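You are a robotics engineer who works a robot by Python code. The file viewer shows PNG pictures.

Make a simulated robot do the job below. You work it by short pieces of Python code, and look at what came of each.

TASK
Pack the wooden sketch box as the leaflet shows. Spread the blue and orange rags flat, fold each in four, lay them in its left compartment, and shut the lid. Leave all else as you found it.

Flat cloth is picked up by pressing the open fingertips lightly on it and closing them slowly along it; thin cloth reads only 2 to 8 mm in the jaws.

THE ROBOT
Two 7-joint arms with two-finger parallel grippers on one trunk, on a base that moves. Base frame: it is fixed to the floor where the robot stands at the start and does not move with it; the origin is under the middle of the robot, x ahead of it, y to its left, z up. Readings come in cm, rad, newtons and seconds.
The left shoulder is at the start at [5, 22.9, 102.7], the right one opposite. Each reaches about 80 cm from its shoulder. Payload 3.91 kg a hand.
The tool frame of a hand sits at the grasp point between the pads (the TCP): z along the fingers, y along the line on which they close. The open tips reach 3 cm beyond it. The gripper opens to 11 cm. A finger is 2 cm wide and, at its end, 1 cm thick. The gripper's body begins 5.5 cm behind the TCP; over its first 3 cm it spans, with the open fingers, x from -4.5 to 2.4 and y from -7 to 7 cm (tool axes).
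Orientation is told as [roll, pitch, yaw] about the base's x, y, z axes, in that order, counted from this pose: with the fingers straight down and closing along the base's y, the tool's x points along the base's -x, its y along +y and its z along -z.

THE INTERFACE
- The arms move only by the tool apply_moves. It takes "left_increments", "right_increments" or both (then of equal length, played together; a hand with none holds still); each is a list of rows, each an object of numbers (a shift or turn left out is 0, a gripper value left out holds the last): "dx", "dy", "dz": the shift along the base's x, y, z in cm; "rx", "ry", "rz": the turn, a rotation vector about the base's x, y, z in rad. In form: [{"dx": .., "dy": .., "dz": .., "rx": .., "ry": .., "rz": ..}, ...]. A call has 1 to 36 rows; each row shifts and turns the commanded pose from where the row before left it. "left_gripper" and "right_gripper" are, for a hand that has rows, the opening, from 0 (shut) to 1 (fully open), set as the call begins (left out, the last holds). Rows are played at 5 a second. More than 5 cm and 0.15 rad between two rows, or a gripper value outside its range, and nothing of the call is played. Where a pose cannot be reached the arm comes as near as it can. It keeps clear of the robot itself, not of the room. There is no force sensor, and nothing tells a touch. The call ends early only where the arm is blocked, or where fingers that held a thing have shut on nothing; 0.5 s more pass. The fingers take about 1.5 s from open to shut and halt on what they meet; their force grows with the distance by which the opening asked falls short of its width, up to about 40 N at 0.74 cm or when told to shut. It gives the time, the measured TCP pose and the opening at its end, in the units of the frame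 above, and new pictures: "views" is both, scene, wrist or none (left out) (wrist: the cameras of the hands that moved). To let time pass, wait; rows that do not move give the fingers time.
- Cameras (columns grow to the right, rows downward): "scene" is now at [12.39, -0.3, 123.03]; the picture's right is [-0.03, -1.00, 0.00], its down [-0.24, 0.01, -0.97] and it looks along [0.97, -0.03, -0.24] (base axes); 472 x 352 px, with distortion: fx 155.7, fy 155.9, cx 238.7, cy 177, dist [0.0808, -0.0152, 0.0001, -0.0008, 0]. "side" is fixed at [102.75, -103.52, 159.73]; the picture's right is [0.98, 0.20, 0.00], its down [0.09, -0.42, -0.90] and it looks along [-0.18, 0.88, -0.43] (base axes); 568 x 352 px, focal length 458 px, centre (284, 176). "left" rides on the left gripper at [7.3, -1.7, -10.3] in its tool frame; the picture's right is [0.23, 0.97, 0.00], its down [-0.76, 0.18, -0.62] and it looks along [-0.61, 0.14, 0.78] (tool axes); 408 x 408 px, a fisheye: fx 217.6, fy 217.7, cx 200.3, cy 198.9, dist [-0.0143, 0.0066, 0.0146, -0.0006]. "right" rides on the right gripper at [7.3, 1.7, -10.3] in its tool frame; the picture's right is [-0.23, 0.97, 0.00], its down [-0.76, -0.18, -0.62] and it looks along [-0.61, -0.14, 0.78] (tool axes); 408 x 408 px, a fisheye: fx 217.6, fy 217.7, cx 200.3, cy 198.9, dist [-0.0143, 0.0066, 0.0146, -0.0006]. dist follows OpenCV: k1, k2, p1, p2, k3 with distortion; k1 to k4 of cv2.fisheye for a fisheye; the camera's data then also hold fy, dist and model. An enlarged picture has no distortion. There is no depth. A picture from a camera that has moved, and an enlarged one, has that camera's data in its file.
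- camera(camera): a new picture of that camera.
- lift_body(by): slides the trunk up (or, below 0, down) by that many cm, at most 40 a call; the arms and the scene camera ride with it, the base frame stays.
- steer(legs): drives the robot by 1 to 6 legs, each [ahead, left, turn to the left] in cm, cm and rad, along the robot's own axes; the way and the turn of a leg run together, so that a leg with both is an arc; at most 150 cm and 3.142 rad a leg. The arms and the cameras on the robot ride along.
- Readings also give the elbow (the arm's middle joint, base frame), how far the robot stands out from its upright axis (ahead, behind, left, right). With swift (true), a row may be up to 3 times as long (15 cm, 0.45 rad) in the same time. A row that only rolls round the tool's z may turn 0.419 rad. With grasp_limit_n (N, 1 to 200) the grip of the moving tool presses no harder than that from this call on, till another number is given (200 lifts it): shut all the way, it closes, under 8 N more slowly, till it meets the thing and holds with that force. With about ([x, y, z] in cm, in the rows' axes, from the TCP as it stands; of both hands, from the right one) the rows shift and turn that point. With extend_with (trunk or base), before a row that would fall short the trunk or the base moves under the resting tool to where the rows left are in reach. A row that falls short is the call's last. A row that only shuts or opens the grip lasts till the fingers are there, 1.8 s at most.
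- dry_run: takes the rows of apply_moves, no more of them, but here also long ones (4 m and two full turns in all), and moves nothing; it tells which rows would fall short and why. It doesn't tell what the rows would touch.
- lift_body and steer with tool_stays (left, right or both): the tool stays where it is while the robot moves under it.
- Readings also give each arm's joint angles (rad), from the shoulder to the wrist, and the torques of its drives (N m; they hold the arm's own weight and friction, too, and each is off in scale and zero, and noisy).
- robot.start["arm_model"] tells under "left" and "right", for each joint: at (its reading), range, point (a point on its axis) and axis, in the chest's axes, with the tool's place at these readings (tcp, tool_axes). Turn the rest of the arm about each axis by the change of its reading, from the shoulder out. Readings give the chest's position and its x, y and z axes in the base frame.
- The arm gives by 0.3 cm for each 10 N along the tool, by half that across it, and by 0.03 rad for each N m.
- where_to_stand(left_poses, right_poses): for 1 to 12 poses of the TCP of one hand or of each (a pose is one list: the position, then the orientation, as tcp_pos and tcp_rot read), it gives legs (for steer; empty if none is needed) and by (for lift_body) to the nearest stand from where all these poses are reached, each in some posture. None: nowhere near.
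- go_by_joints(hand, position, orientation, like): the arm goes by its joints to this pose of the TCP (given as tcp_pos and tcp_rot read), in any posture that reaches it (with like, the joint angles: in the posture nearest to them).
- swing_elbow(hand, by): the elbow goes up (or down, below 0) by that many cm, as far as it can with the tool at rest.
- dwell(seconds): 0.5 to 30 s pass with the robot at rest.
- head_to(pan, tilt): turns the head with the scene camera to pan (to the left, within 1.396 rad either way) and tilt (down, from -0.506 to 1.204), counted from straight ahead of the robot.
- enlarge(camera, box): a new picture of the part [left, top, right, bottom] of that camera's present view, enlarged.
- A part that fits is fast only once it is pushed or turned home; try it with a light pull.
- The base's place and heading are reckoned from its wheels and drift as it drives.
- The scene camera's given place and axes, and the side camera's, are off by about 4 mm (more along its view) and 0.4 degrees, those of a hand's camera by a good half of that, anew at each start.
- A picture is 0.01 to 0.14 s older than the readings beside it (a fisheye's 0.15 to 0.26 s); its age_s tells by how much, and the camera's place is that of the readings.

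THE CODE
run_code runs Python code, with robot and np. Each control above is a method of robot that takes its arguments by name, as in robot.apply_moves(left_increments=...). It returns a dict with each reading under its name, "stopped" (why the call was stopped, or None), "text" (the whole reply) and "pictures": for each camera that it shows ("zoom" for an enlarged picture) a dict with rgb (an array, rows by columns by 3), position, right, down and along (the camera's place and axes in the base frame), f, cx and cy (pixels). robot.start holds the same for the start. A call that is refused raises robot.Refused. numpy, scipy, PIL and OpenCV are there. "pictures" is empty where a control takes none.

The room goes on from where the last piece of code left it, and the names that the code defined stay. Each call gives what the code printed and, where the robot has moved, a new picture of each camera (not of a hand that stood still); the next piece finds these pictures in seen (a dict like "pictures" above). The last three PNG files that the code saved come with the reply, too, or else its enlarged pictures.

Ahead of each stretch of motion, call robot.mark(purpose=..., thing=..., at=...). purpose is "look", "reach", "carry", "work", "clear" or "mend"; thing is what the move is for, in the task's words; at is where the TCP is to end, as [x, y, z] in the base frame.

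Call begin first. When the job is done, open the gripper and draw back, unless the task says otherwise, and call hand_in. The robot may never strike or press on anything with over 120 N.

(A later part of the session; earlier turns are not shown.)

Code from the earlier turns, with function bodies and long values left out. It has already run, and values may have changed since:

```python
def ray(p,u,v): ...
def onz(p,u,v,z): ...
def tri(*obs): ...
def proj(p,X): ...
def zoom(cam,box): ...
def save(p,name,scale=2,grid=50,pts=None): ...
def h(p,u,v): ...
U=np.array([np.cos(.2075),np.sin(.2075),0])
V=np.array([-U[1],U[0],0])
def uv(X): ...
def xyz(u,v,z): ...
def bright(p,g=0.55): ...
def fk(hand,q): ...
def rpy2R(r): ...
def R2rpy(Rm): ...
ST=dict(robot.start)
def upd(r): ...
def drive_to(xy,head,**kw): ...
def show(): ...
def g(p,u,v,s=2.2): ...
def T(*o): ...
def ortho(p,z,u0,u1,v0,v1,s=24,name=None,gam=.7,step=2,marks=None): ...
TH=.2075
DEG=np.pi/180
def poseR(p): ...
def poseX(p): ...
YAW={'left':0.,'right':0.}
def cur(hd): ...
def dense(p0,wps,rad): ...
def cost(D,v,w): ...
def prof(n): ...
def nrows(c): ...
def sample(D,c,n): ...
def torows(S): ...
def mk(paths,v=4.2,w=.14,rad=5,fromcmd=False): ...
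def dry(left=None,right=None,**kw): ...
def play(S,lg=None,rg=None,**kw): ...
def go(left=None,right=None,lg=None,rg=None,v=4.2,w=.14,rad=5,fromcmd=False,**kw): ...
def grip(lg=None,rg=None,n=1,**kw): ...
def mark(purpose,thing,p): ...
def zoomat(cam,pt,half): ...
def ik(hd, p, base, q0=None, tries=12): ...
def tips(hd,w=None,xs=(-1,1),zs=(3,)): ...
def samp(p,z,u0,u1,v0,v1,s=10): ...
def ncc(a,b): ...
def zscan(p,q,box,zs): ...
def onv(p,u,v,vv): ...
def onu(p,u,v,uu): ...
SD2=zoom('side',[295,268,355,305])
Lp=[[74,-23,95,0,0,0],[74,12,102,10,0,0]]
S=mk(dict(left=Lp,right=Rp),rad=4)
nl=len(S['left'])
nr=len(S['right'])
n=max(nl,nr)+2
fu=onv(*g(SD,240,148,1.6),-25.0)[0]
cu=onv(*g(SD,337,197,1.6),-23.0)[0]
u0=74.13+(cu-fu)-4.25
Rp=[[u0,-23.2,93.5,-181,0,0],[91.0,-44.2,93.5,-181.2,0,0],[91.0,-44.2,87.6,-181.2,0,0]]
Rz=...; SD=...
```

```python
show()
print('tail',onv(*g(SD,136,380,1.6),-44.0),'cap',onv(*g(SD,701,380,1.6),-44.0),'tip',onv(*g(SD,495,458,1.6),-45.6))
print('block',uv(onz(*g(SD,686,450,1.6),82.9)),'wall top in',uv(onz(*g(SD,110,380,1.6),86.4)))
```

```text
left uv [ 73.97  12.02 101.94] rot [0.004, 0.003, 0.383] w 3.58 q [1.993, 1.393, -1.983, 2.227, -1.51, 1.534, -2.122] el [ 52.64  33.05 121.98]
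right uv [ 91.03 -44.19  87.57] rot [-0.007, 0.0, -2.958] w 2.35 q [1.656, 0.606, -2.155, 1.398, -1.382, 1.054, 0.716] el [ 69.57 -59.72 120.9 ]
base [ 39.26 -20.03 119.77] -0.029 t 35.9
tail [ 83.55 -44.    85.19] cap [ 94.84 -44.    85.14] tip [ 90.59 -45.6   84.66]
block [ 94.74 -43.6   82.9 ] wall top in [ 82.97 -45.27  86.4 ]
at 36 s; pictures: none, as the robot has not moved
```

```python
Rp=[[90.68,-44.28,86.9,-181.2,0,3],[90.68,-44.28,85.05,-181.2,0,3]]
mark('carry','green paint tube',Rp[-1])
go(right=Rp,v=1.2,rad=.5); c=cur('right'); print(np.round(c,2).tolist())
Rz=zoom('right',[110,60,290,240]); save(bright(Rz,.5),'a.png',2)
if abs(c[2]-85.05)<.3:
    mark('clear','green paint tube',[90.3,-43.9,96,0,0,0])
    grip(rg=2.85)
    go(right=[[90.68,-43.75,94,-181.2,0,3]],v=3); show()
    Rz=zoom('right',[70,20,330,280]); ortho(Rz,82.5,80,102,-52,-22,s=30,name='b.png',gam=.6)
K=zoom('scene',[245,75,300,116]); save(bright(K,.7),'c.png',1.5)
```

```text
[90.74, -44.34, 85.28, -181.37, 0.4, 3.21]
widths 3.58 2.88
left uv [ 73.96  12.01 101.95] rot [0.004, 0.003, 0.383] w 3.58 q [1.993, 1.393, -1.983, 2.227, -1.51, 1.534, -2.122] el [ 52.64  33.05 121.98]
right uv [ 90.66 -43.83  94.12] rot [0.057, 0.0, -2.957] w 2.88 q [1.792, 0.621, -2.133, 1.489, -1.382, 1.204, 0.78] el [ 68.9  -60.08 124.49]
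base [ 39.26 -20.03 119.76] -0.029 t 39.0
at 39 s; pictures: scene, right, side, a.png, b.png, c.png
```

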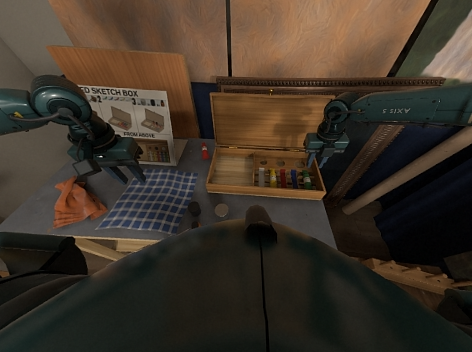

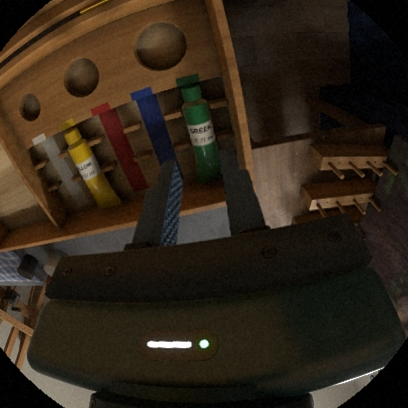

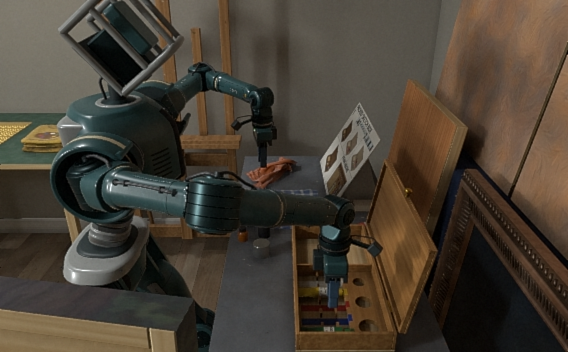

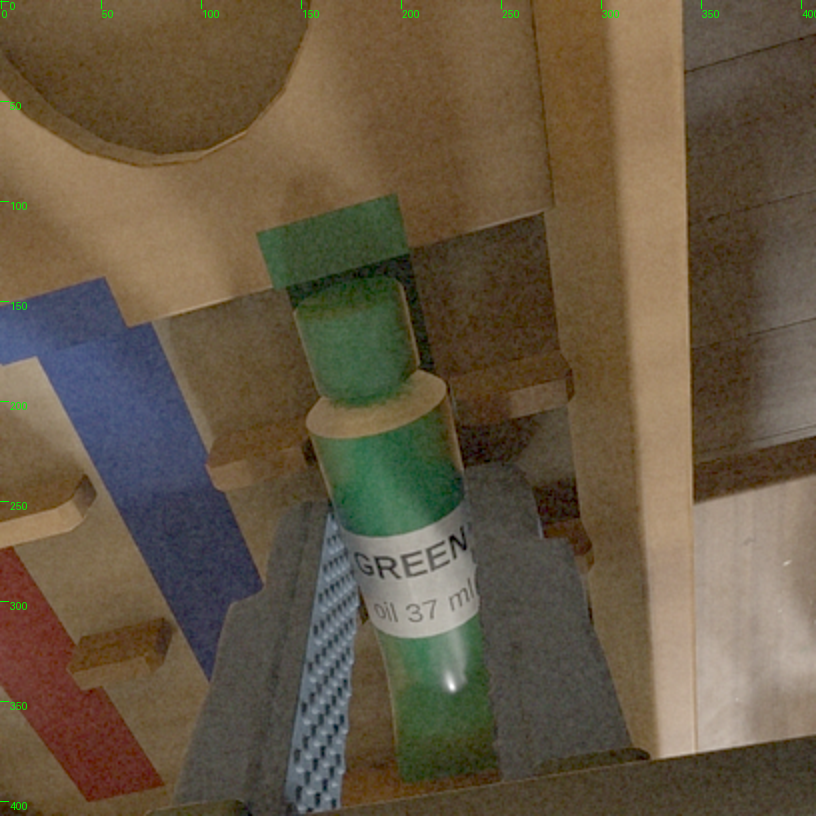

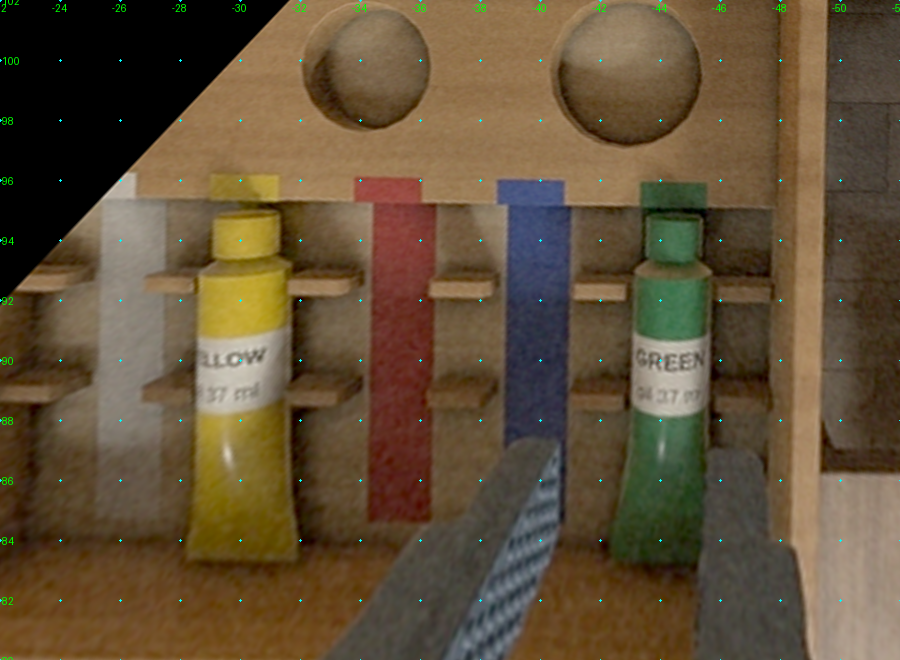

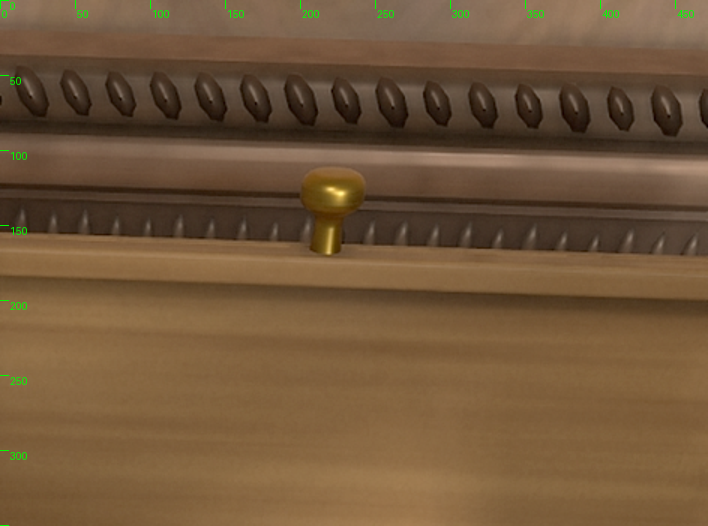

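```python
KS=zoom('side',[385,172,432,208]); save(bright(KS,.6),'a.png',1.5)
HS=zoom('side',[365,280,425,345]); save(bright(HS,.6),'b.png',1.5)
HC=zoom('scene',[275,130,335,175]); save(bright(HC,.6),'c.png',1.5)
```

```text
at 39 s; pictures: a.png, b.png, c.png
```

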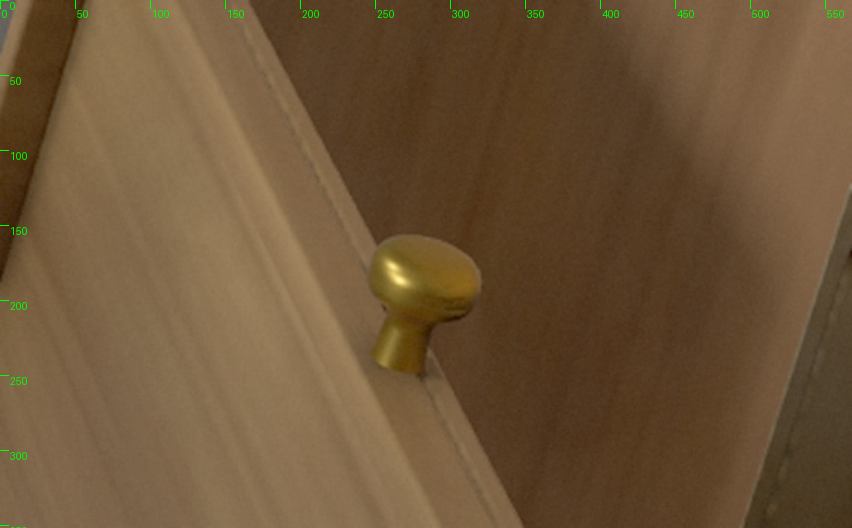

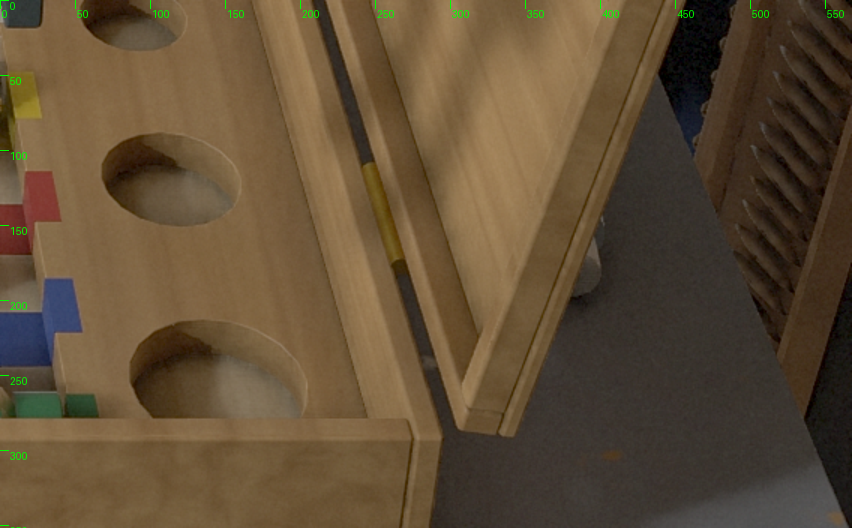

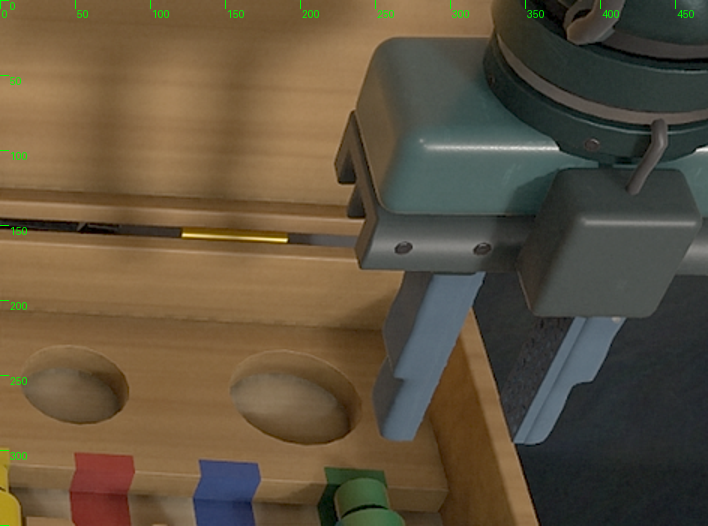

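```python
kn=onv(*g(KS,425,279,1.5),-25.75); kb=onv(*g(KS,398,358,1.5),-25.75); print('knob',kn,'base',kb,'dia',112/1.5/KS['f']*np.linalg.norm(xyz(*kn)-KS['position']))
print('box br',onv(*g(HS,442,440,1.5),-48.0),'lid heel in',onv(*g(HS,459,428,1.5),-48.0),'lid heel out',onv(*g(HS,515,436,1.5),-48.0),'hinge',uv(onz(*g(HS,400,268,1.5),86.45)))
print('knob scene',T(g(KS,425,279,1.5),g(K,332,192,1.5)))
```

```text
knob [109.3  -25.75 109.25] base [109.03 -25.75 107.79] dia 1.8863901365313092
box br [104.   -48.    85.94] lid heel in [104.41 -48.    86.36] lid heel out [105.94 -48.    86.07] hinge [104.12 -42.04  86.45]
knob scene (array([109.14, -26.23, 109.44]), [0.05, 0.05])
at 39 s; pictures: none, as the robot has not moved
```

```python
def at_tip(pt,yaw,pitch,roll=0,d=2.2):
    p=[0,0,0,yaw,pitch,roll]; X=xyz(*pt)-poseR(p)[:,2]*d; return [X@U,X@V,X[2],yaw,pitch,roll]
HG=np.array([104.7,86.2]); RK=23.78; A_OPEN=77.9; A_SHUT=178.4
def knob(a): 
    u=HG[0]+RK*np.cos(a*DEG); return (u,-26.2-.018*(u-95.5),HG[1]+RK*np.sin(a*DEG))
pre=at_tip(knob(A_OPEN),-181,40,d=6.5)
Rp=[[94,-37,108,-181,20,0],pre]
arc=[at_tip(knob(a),-181,40-8*(a-A_OPEN)/100) for a in np.linspace(A_OPEN,A_SHUT,12)]
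r=dry(right=Rp+arc)
if 'every row' in r['text']:
    mark('reach','lid knob',pre); go(right=Rp,rg=4.6); show()
    Rz=zoom('right',[110,60,290,240]); save(bright(Rz,.6),'a.png',2,pts=tips('right')+[xyz(*knob(A_OPEN))])
    KS=zoom('side',[360,145,450,205]); save(bright(KS,.6),'b.png',1.5,pts=tips('right')+[xyz(*knob(A_OPEN))])
```

```text
20 rows: every row is in reach
left uv [ 73.97  12.01 101.95] rot [0.004, 0.003, 0.383] w 3.58 q [1.997, 1.393, -1.981, 2.227, -1.506, 1.538, -2.122] el [ 52.65  33.06 121.9 ]
right uv [105.54 -26.29 114.34] rot [-0.007, 0.693, -2.95] w 4.58 q [1.995, 0.176, -1.997, 1.155, -1.634, 1.025, 1.044] el [ 71.95 -47.1  131.61]
base [ 39.25 -20.04 119.64] -0.029 t 41.3
at 41 s; pictures: scene, right, side, a.png, b.png
```

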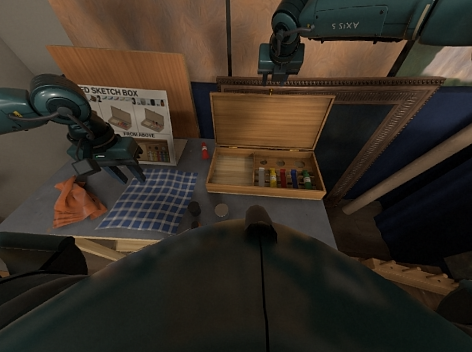

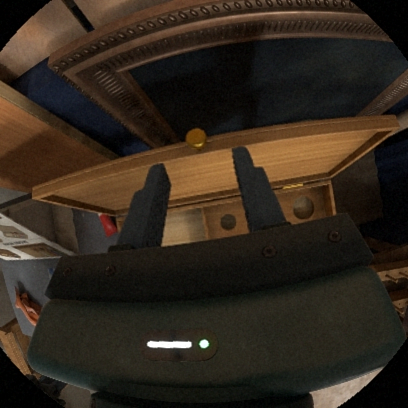

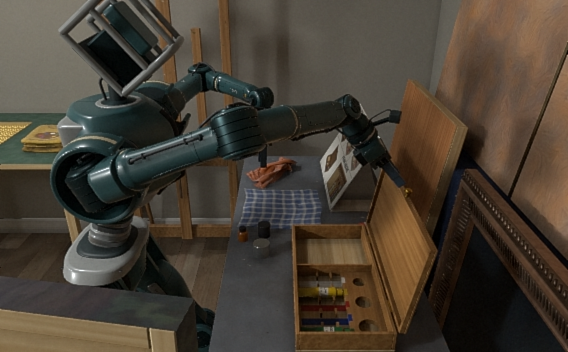

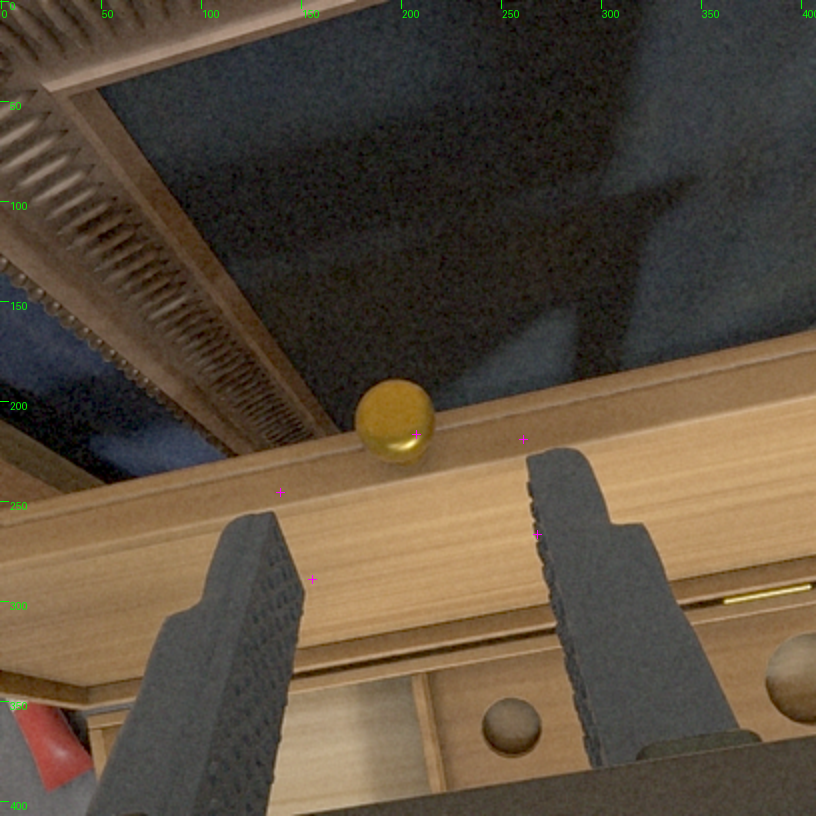

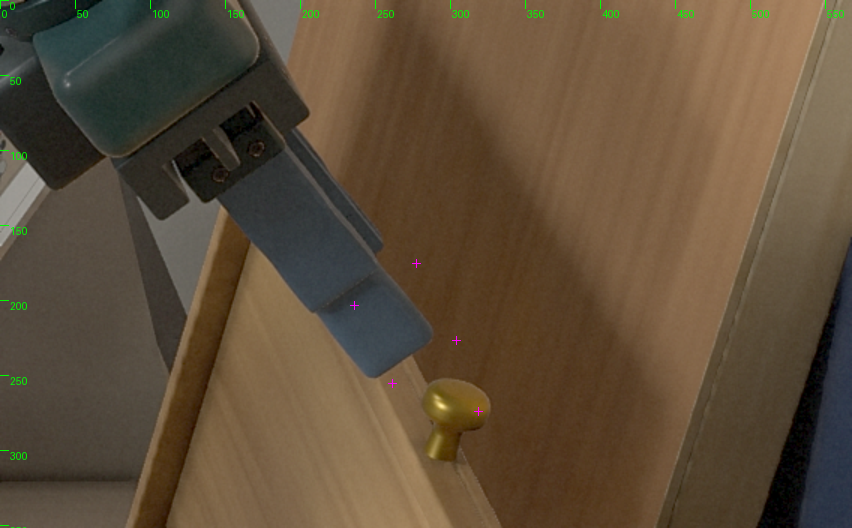

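```python
show()
HG=np.array([104.8,86.2])
def knob(a): 
    u=HG[0]+RK*np.cos(a*DEG); return (u,-26.2-.012*(u-109.8),HG[1]+RK*np.sin(a*DEG))
gp=at_tip(knob(A_OPEN),-181,40,d=2.1)
mark('reach','lid knob',gp); go(right=[gp],v=2)
grip(rg=0,grasp_limit_n=15); print(cur('right').round(2).tolist(),np.round(gp,2).tolist())
Rz=zoom('right',[140,110,260,230]); save(bright(Rz,.6),'a.png',1.5)
KS=zoom('side',[375,165,435,205]); save(bright(KS,.6),'b.png',1.5)
```

```text
left uv [ 73.97  12.01 101.95] rot [0.004, 0.003, 0.383] w 3.58 q [1.997, 1.393, -1.981, 2.227, -1.506, 1.538, -2.122] el [ 52.65  33.06 121.9 ]
right uv [105.54 -26.29 114.34] rot [-0.007, 0.693, -2.95] w 4.58 q [1.995, 0.176, -1.997, 1.155, -1.634, 1.025, 1.044] el [ 71.95 -47.1  131.61]
base [ 39.25 -20.04 119.64] -0.029 t 41.3
widths 3.58 1.75
[108.46, -26.39, 111.04, -180.8, 40.22, 0.4] [108.44, -26.18, 111.06, -181.0, 40.0, 0.0]
at 45 s; pictures: scene, right, side, a.png, b.png
```

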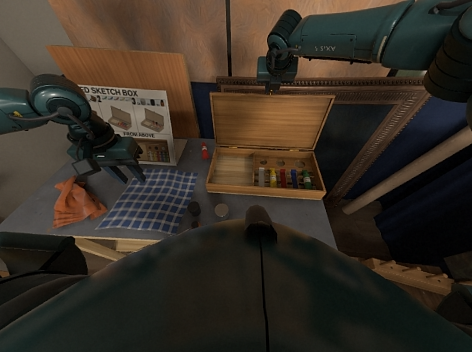

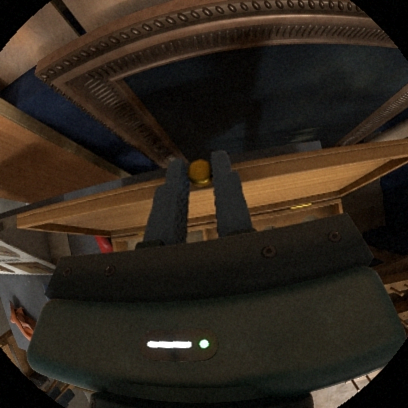

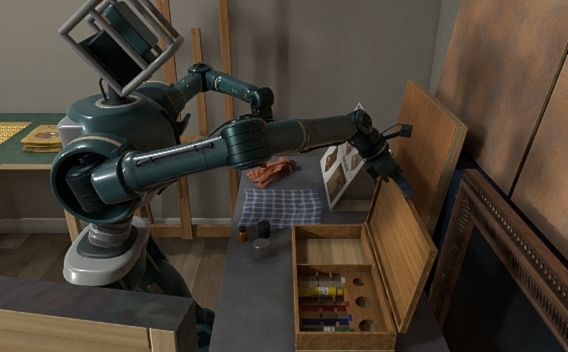

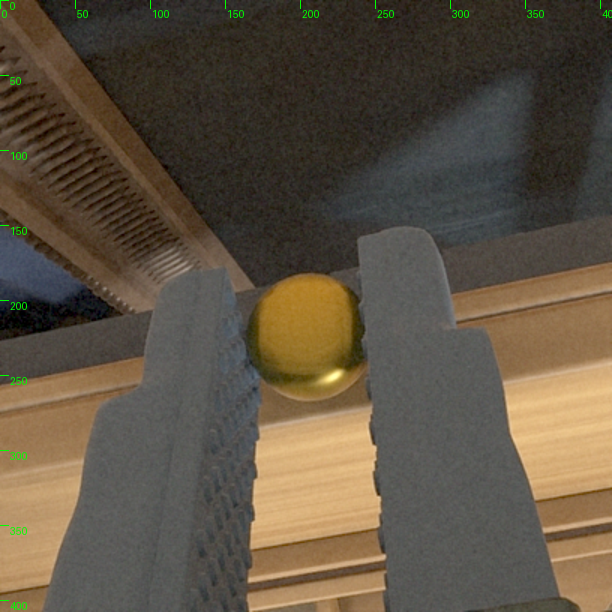

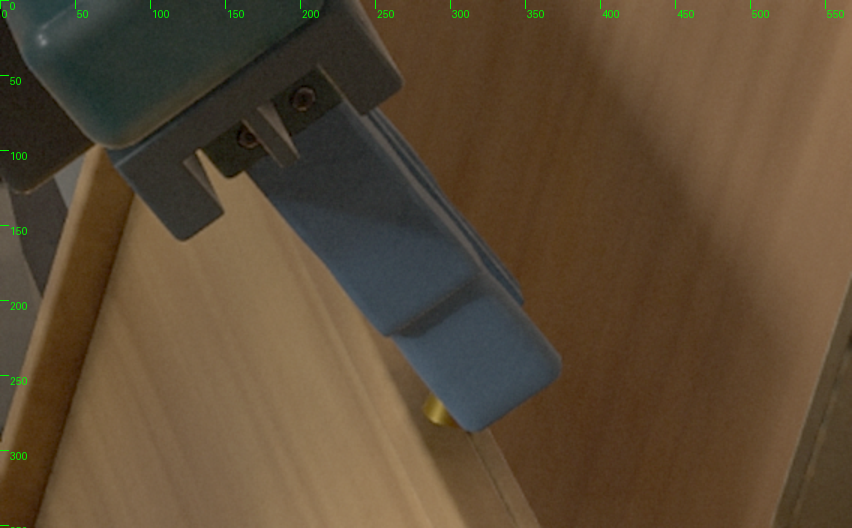

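```python
def knob(a): 
    u=HG[0]+RK*np.cos(a*DEG); return (u,-26.42-.015*(u-109.8),HG[1]+RK*np.sin(a*DEG))
def arcp(a0,a1,n=12): return [at_tip(knob(a),-181,40-6*(a-A_OPEN)/100,d=2.1) for a in np.linspace(a0,a1,n)[1:]]
Rp=arcp(A_OPEN,160)
mark('work','lid',Rp[-1]); go(right=Rp,v=2.2,rad=2)
print(cur('right').round(2).tolist(),np.round(Rp[-1],2).tolist(),ST['right_grip_width'])
Rz=zoom('right',[140,110,260,230]); save(bright(Rz,.6),'a.png',1.2)
KS=zoom('side',[260,210,450,352]); save(bright(KS,.6),'b.png',1.7,pts=[xyz(82.2,-48.2,86.1),xyz(104,-48.2,86.1)])
```

```text
[81.35, -26.04, 96.02, -181.2, 35.12, 0.11] [81.25, -25.99, 96.05, -181.0, 35.07, 0.0] 1.75
at 49 s; pictures: scene, right, side, a.png, b.png
```

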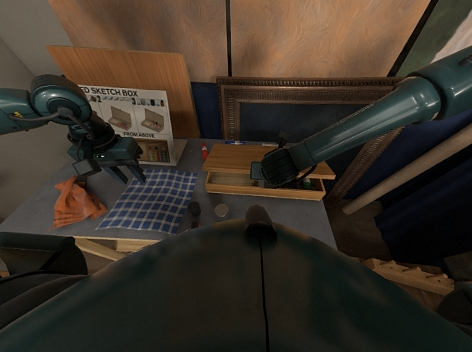

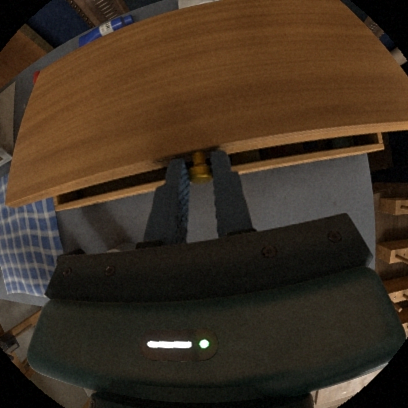

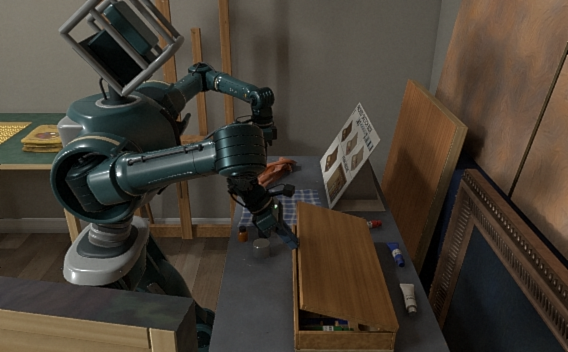

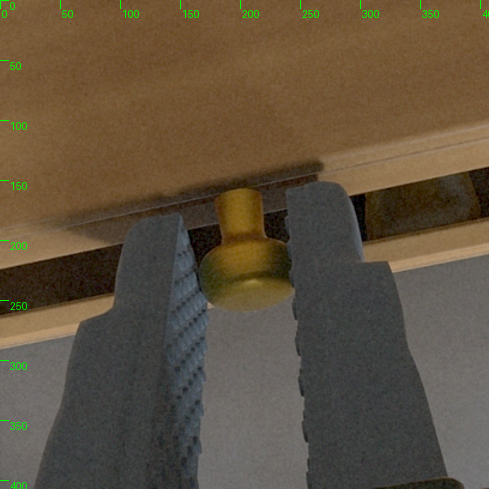

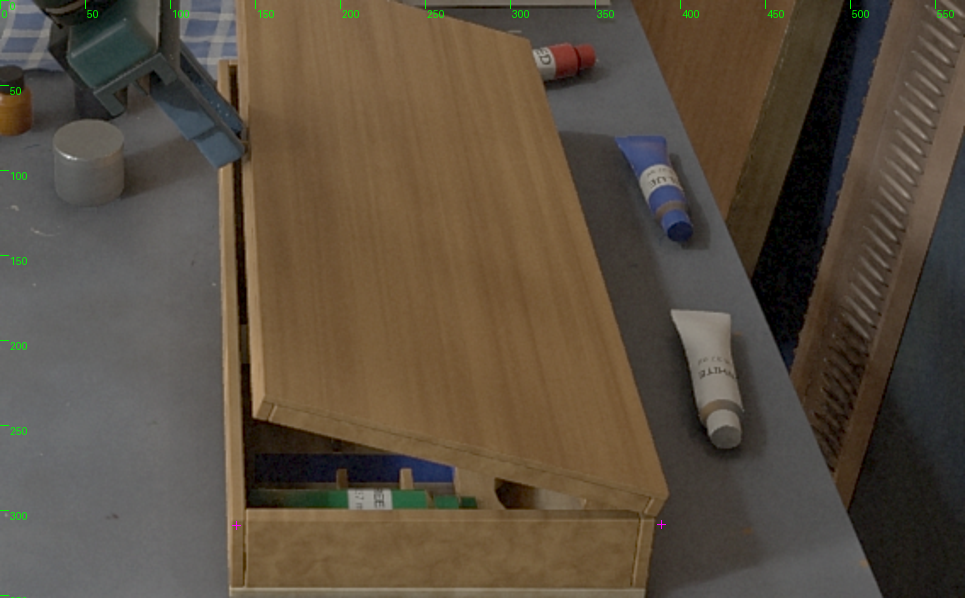

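```python
Rp=arcp(160,177.6,5)
mark('work','lid',Rp[-1]); go(right=Rp,v=1.8,rad=2)
print(cur('right').round(2).tolist(),np.round(Rp[-1],2).tolist(),ST['right_grip_width'])
KS=zoom('side',[275,240,335,352]); save(bright(KS,.6),'c.png',1.5)
mark('clear','lid',Rp[-1]); grip(rg=4.0)
KS=zoom('side',[340,205,450,325]); save(bright(KS,.6),'a.png',1.7)
ortho(KS,82.0,98,118,-42,10,s=20,name='b.png',gam=.6);
```

```text
[79.93, -25.96, 89.03, -180.97, 34.38, -0.11] [79.87, -25.97, 88.94, -181.0, 34.02, 0.0] 1.75
widths 3.58 3.95
at 51 s; pictures: scene, right, side, c.png, a.png, b.png
```

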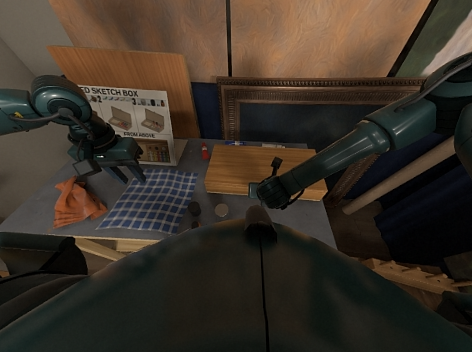

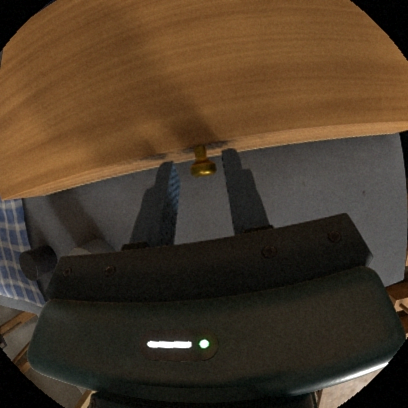

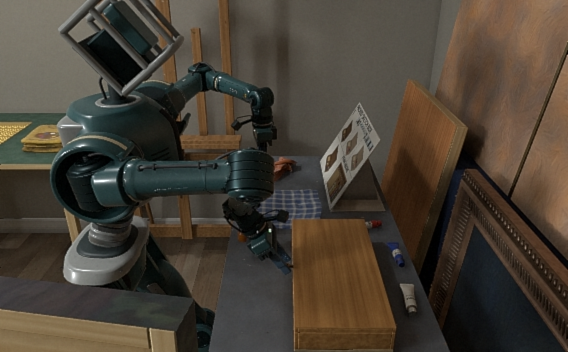

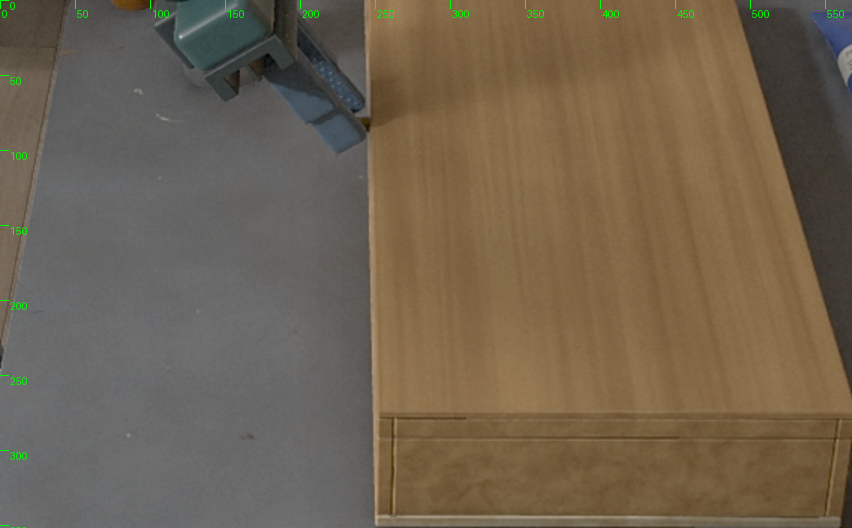

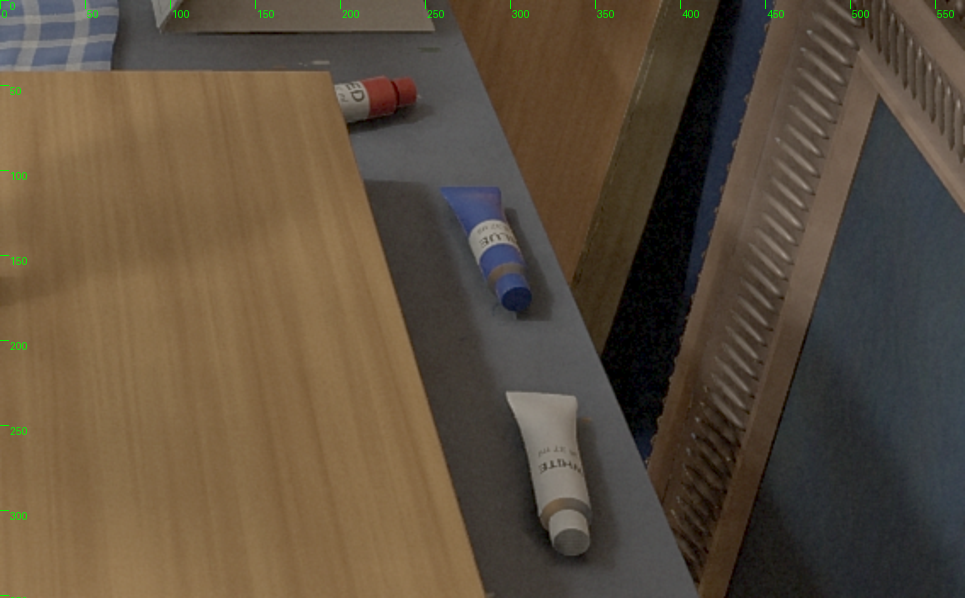

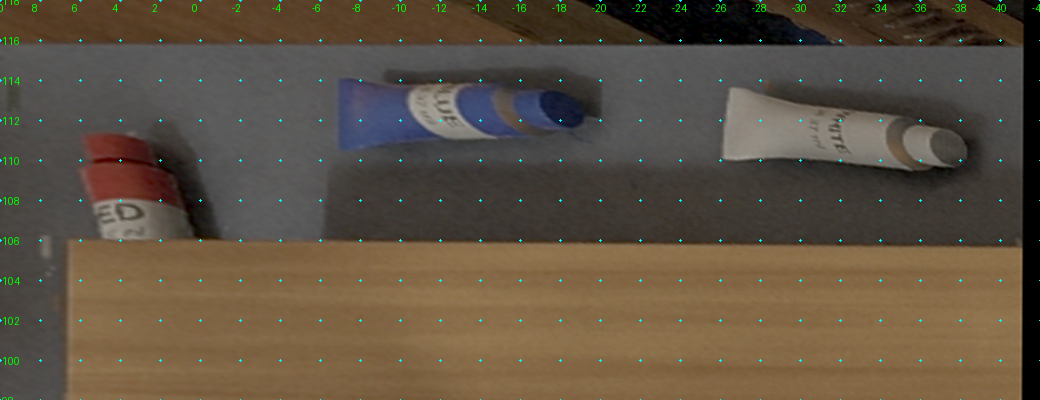

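```python
c=cur('right')
Rp=[[c[0]-2,c[1],c[2]+4,-181,32,0],[84,-36,99,-125,0,0]]
mark('clear','lid',Rp[-1]); go(right=Rp,rad=2)
robot.mark(purpose='reach',thing='blue paint tube',at=[float(x) for x in xyz(85,4,99)])
r=drive_to(xyz(38.5,-6,0),TH+30*DEG); YAW['right']+=31; YAW['left']+=31
upd(robot.head_to(pan=-0.45,tilt=0.9)); show()
```

```text
left uv [ 52.48  39.57 101.95] rot [0.004, 0.004, 0.914] w 3.58 q [1.993, 1.391, -1.983, 2.225, -1.51, 1.534, -2.122] el [ 23.45  46.88 122.09]
right uv [85.53  3.23 99.03] rot [0.002, -0.002, -1.449] w 3.95 q [1.95, 0.593, -2.119, 1.801, -1.325, 1.194, 0.093] el [ 83.79 -24.8  128.7 ]
base [ 38.71  -5.57 119.81] 0.506 t 57.2
at 57 s; pictures: scene, right, left, side
```

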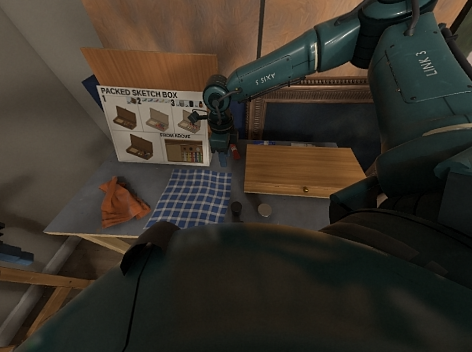

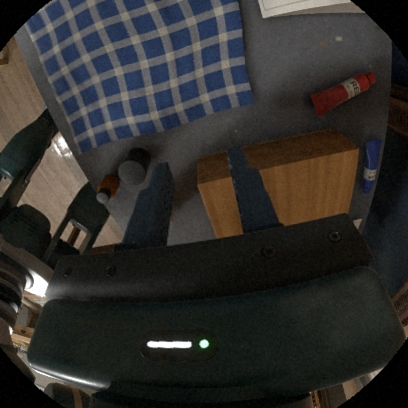

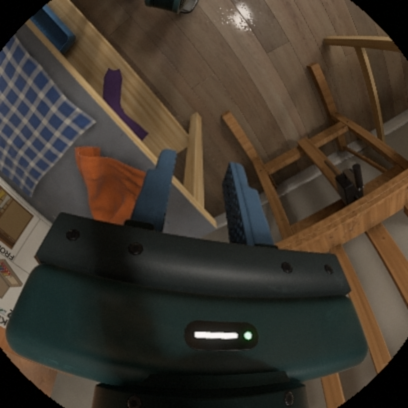

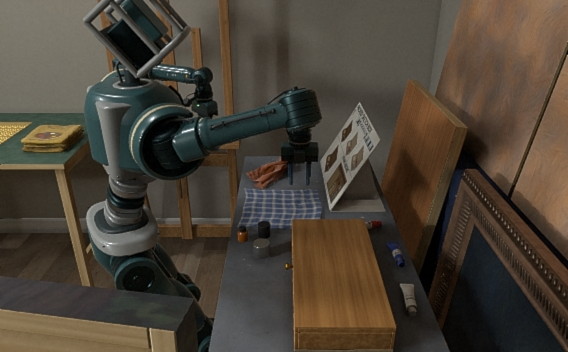

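```python
Rf=robot.camera(camera='right')['pictures']['right']
ortho(Rf,82.0,62,118,-24,32,s=16,name='a.png',gam=.6)
Sc=zoom('scene',[225,125,375,225]); ortho(Sc,87.8,76,112,-54,6,s=16,name='b.png',gam=.6)
ortho(Rf,87.8,76,112,-24,6,s=16,name='c.png',gam=.6)
# tilt about the tube: roll for a hand at yaw -89
for rl in (10,-10): print(rl,uv(poseR([0,0,0,-89,0,rl])[:,2]))
dry(right=[at_tip((113,-14,94),-89,0,10,2.6),at_tip((113,-14,81.8),-89,0,10,2.6)])
dry(right=[at_tip((111.6,-33.4,94),-96,0,10,2.6),at_tip((111.6,-33.4,81.8),-96,0,10,2.6)]);
```

```text
10 [ 0.17  0.   -0.98]
-10 [-0.17 -0.   -0.98]
12 rows: every row is in reach
15 rows: every row is in reach
at 57 s; pictures: scene, side, a.png, b.png, c.png
```

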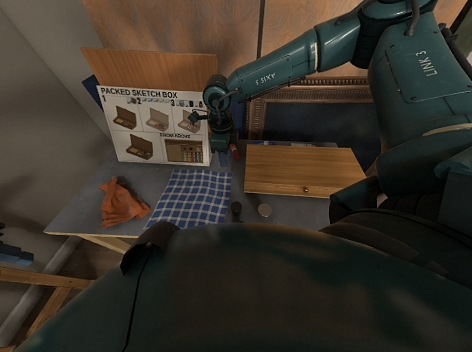

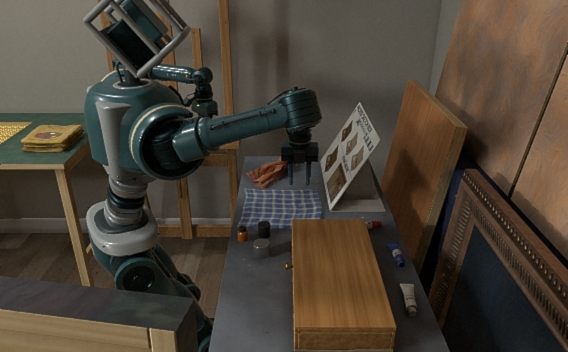

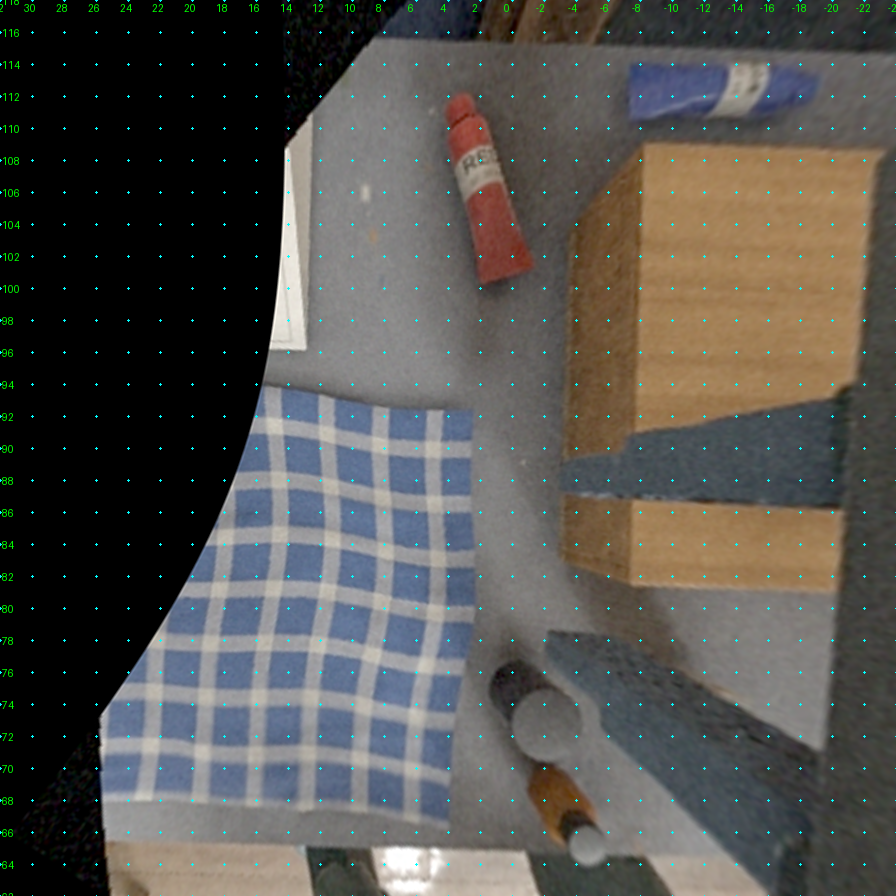

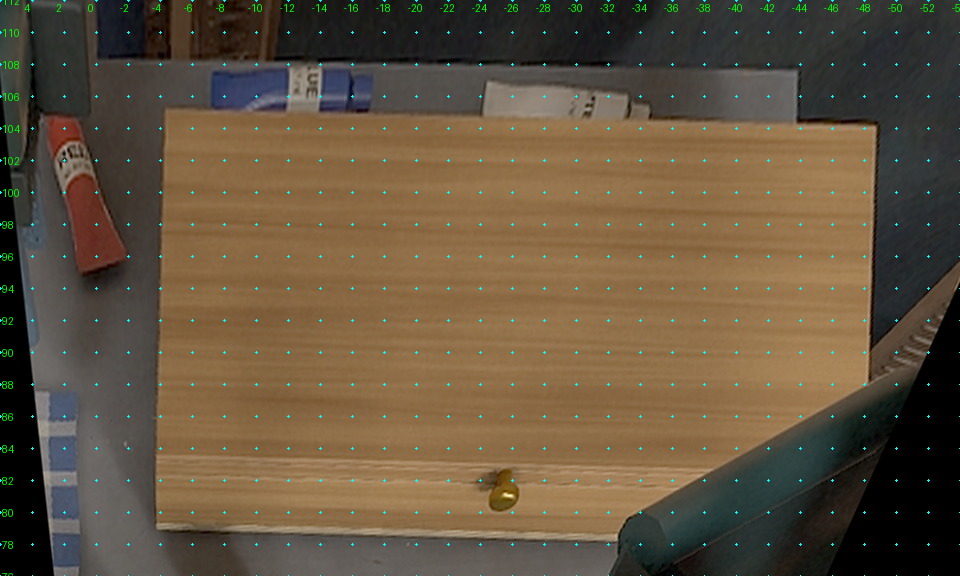

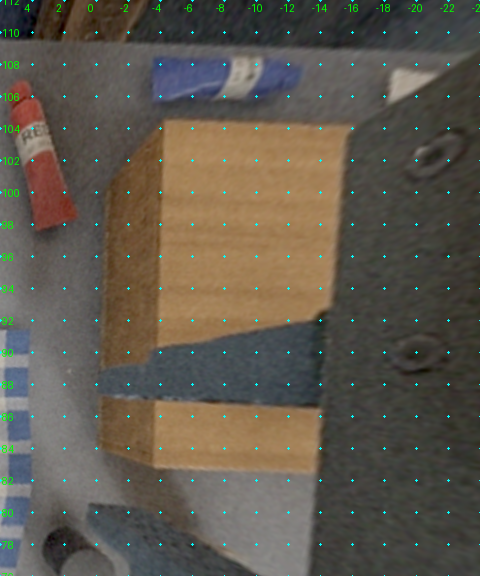

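```python
Rp=[at_tip((110.5,-14.3,95),-90,0,10,2.6),at_tip((112.0,-14.3,86.5),-90,0,10,2.6)]
mark('reach','blue paint tube',Rp[-1]); go(right=Rp,rg=4.2,rad=4); show()
Rz=zoom('right',[70,20,330,280]); ortho(Rz,81.9,102,120,-24,-2,s=36,name='a.png',gam=.55)
KS=zoom('side',[350,200,440,280]); save(bright(KS,.6),'b.png',1.7,pts=tips('right'))
```

```text
left uv [ 52.48  39.57 101.96] rot [0.004, 0.004, 0.914] w 3.58 q [1.993, 1.393, -1.983, 2.227, -1.51, 1.534, -2.122] el [ 23.45  46.88 122.09]
right uv [111.56 -14.24  89.08] rot [0.173, -0.003, -1.36] w 4.25 q [1.602, 0.74, -2.147, 0.935, -1.318, 1.011, -0.906] el [ 84.61 -28.54 119.4 ]
base [ 38.71  -5.57 119.82] 0.506 t 59.9
at 60 s; pictures: scene, right, side, a.png, b.png
```

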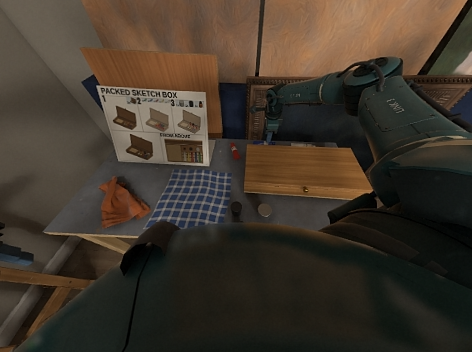

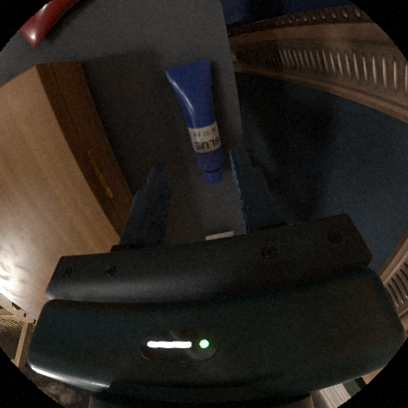

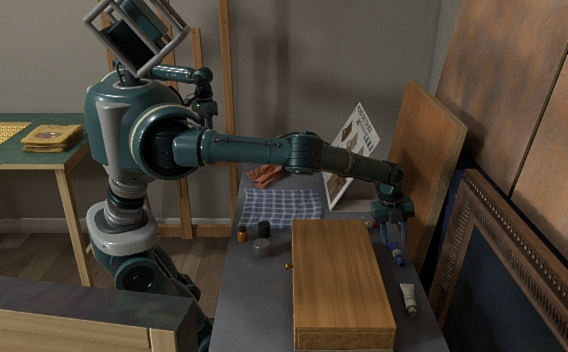

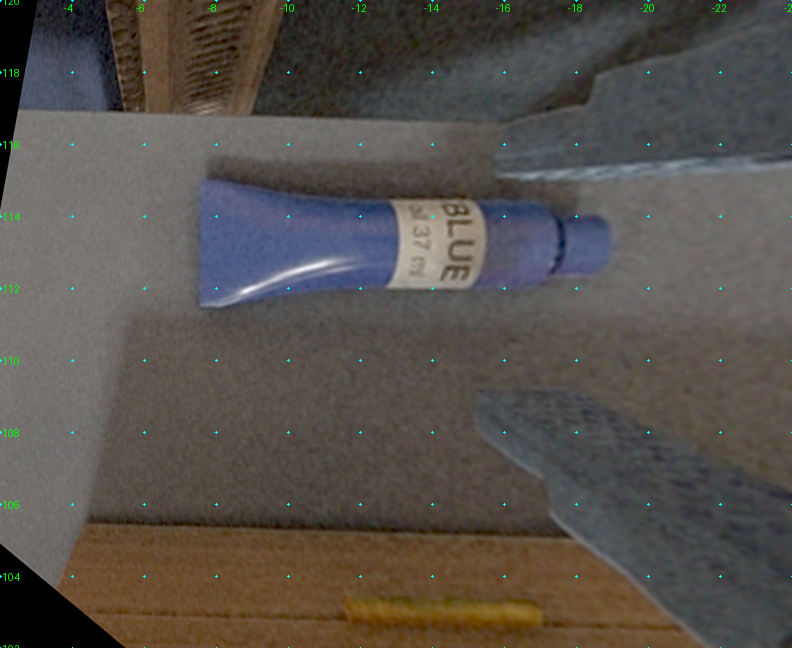

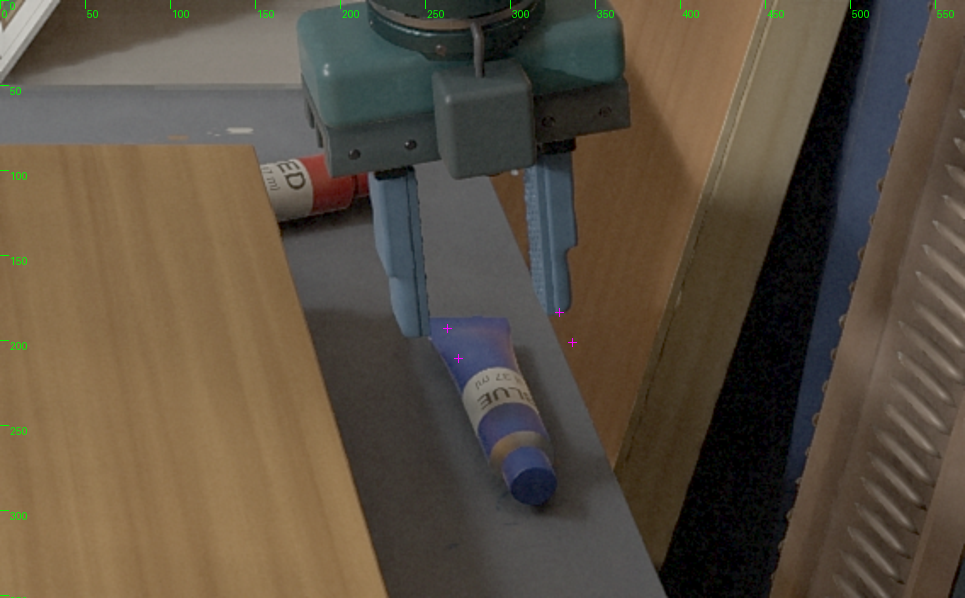

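```python
gp=at_tip((113.2,-14.5,81.85),-90.3,0,10,2.45)
mark('reach','blue paint tube',gp); go(right=[at_tip((112.8,-14.5,84.2),-90.3,0,10,2.45),gp],v=2,rad=1)
print(cur('right').round(2).tolist(),np.round(gp,2).tolist())
grip(rg=0,grasp_limit_n=8)
if 2.1<ST['right_grip_width']<2.6:
    dn=at_tip((74,-39,81.95),-1,0,10,2.45)
    Rp=[at_tip((111.8,-14.5,92.5),-90,0,10,2.45),at_tip((74,-39,92.5),-1,0,10,2.45),dn]
    r=dry(right=Rp,rad=3.5)
    if 'every row' in r['text']:
        mark('carry','blue paint tube',dn); go(right=Rp,rad=3.5); print(cur('right').round(2).tolist(),np.round(dn,2).tolist(),ST['right_grip_width'])
        KS=zoom('side',[215,270,320,345]); save(bright(KS,.6),'b.png',1.5)
```

```text
[112.75, -14.59, 84.23, -90.38, -0.17, 10.03] [112.77, -14.5, 84.26, -90.3, 0.0, 10.0]
widths 3.58 2.38
18 rows: every row is in reach
[74.08, -39.46, 84.37, -0.95, -0.29, 9.97] [73.99, -39.43, 84.36, -1.0, 0.0, 10.0] 2.38
at 68 s; pictures: scene, right, side, b.png
```

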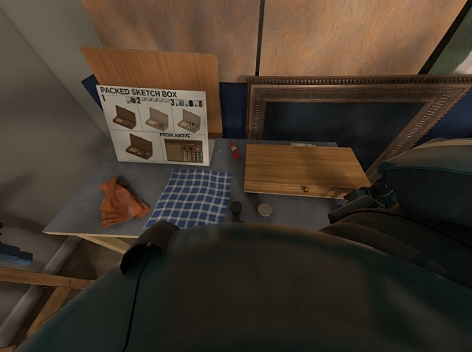

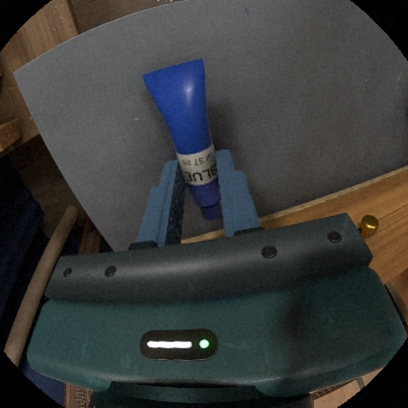

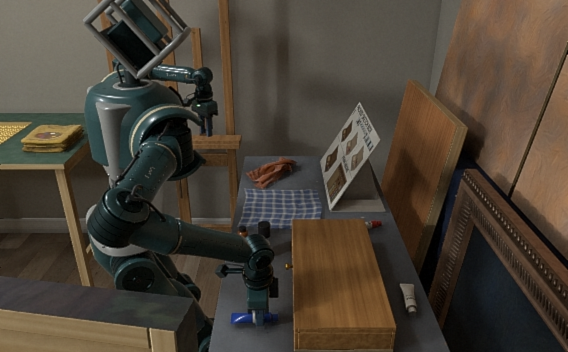

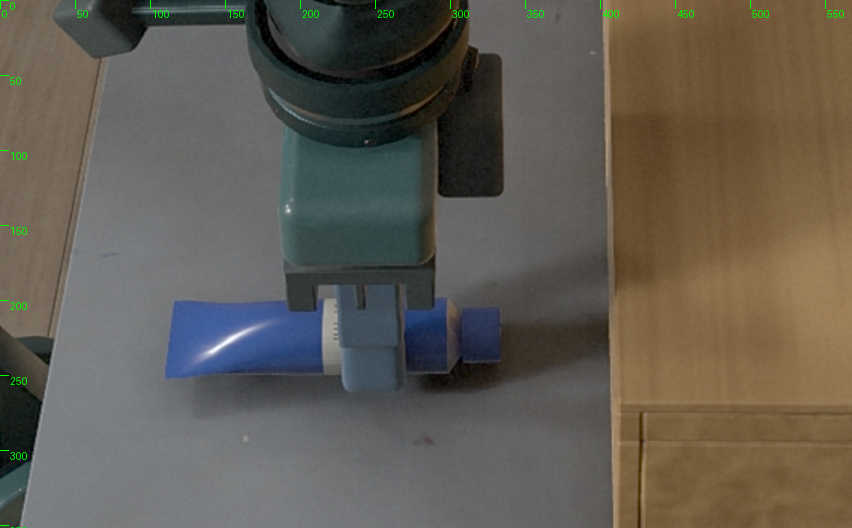

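```python
mark('clear','blue paint tube',dn); grip(rg=4.2)
Rp=[at_tip((74,-40.2,92.5),-1,0,10,2.45),at_tip((109.5,-33.7,93),-97.3,0,10,2.45),at_tip((110.55,-33.75,86.3),-97.3,0,10,2.45)]
mark('reach','white paint tube',Rp[-1]); go(right=Rp,rad=3.5); show()
Rz=zoom('right',[70,20,330,280]); ortho(Rz,81.9,102,120,-44,-22,s=36,name='a.png',gam=.55)
KS=zoom('side',[350,230,450,330]); save(bright(KS,.6),'b.png',1.5,pts=tips('right'))
```

```text
widths 3.58 4.17
left uv [ 52.48  39.57 101.95] rot [0.004, 0.002, 0.914] w 3.58 q [2.019, 1.389, -2.012, 2.225, -1.508, 1.527, -2.122] el [ 23.47  46.88 122.21]
right uv [110.12 -33.69  88.77] rot [0.173, 0.005, -1.496] w 4.17 q [1.422, 1.171, -1.803, 1.016, -1.504, 1.072, -1.072] el [ 79.41 -40.73 117.3 ]
base [ 38.71  -5.57 119.79] 0.506 t 72.2
at 72 s; pictures: scene, right, side, a.png, b.png
```

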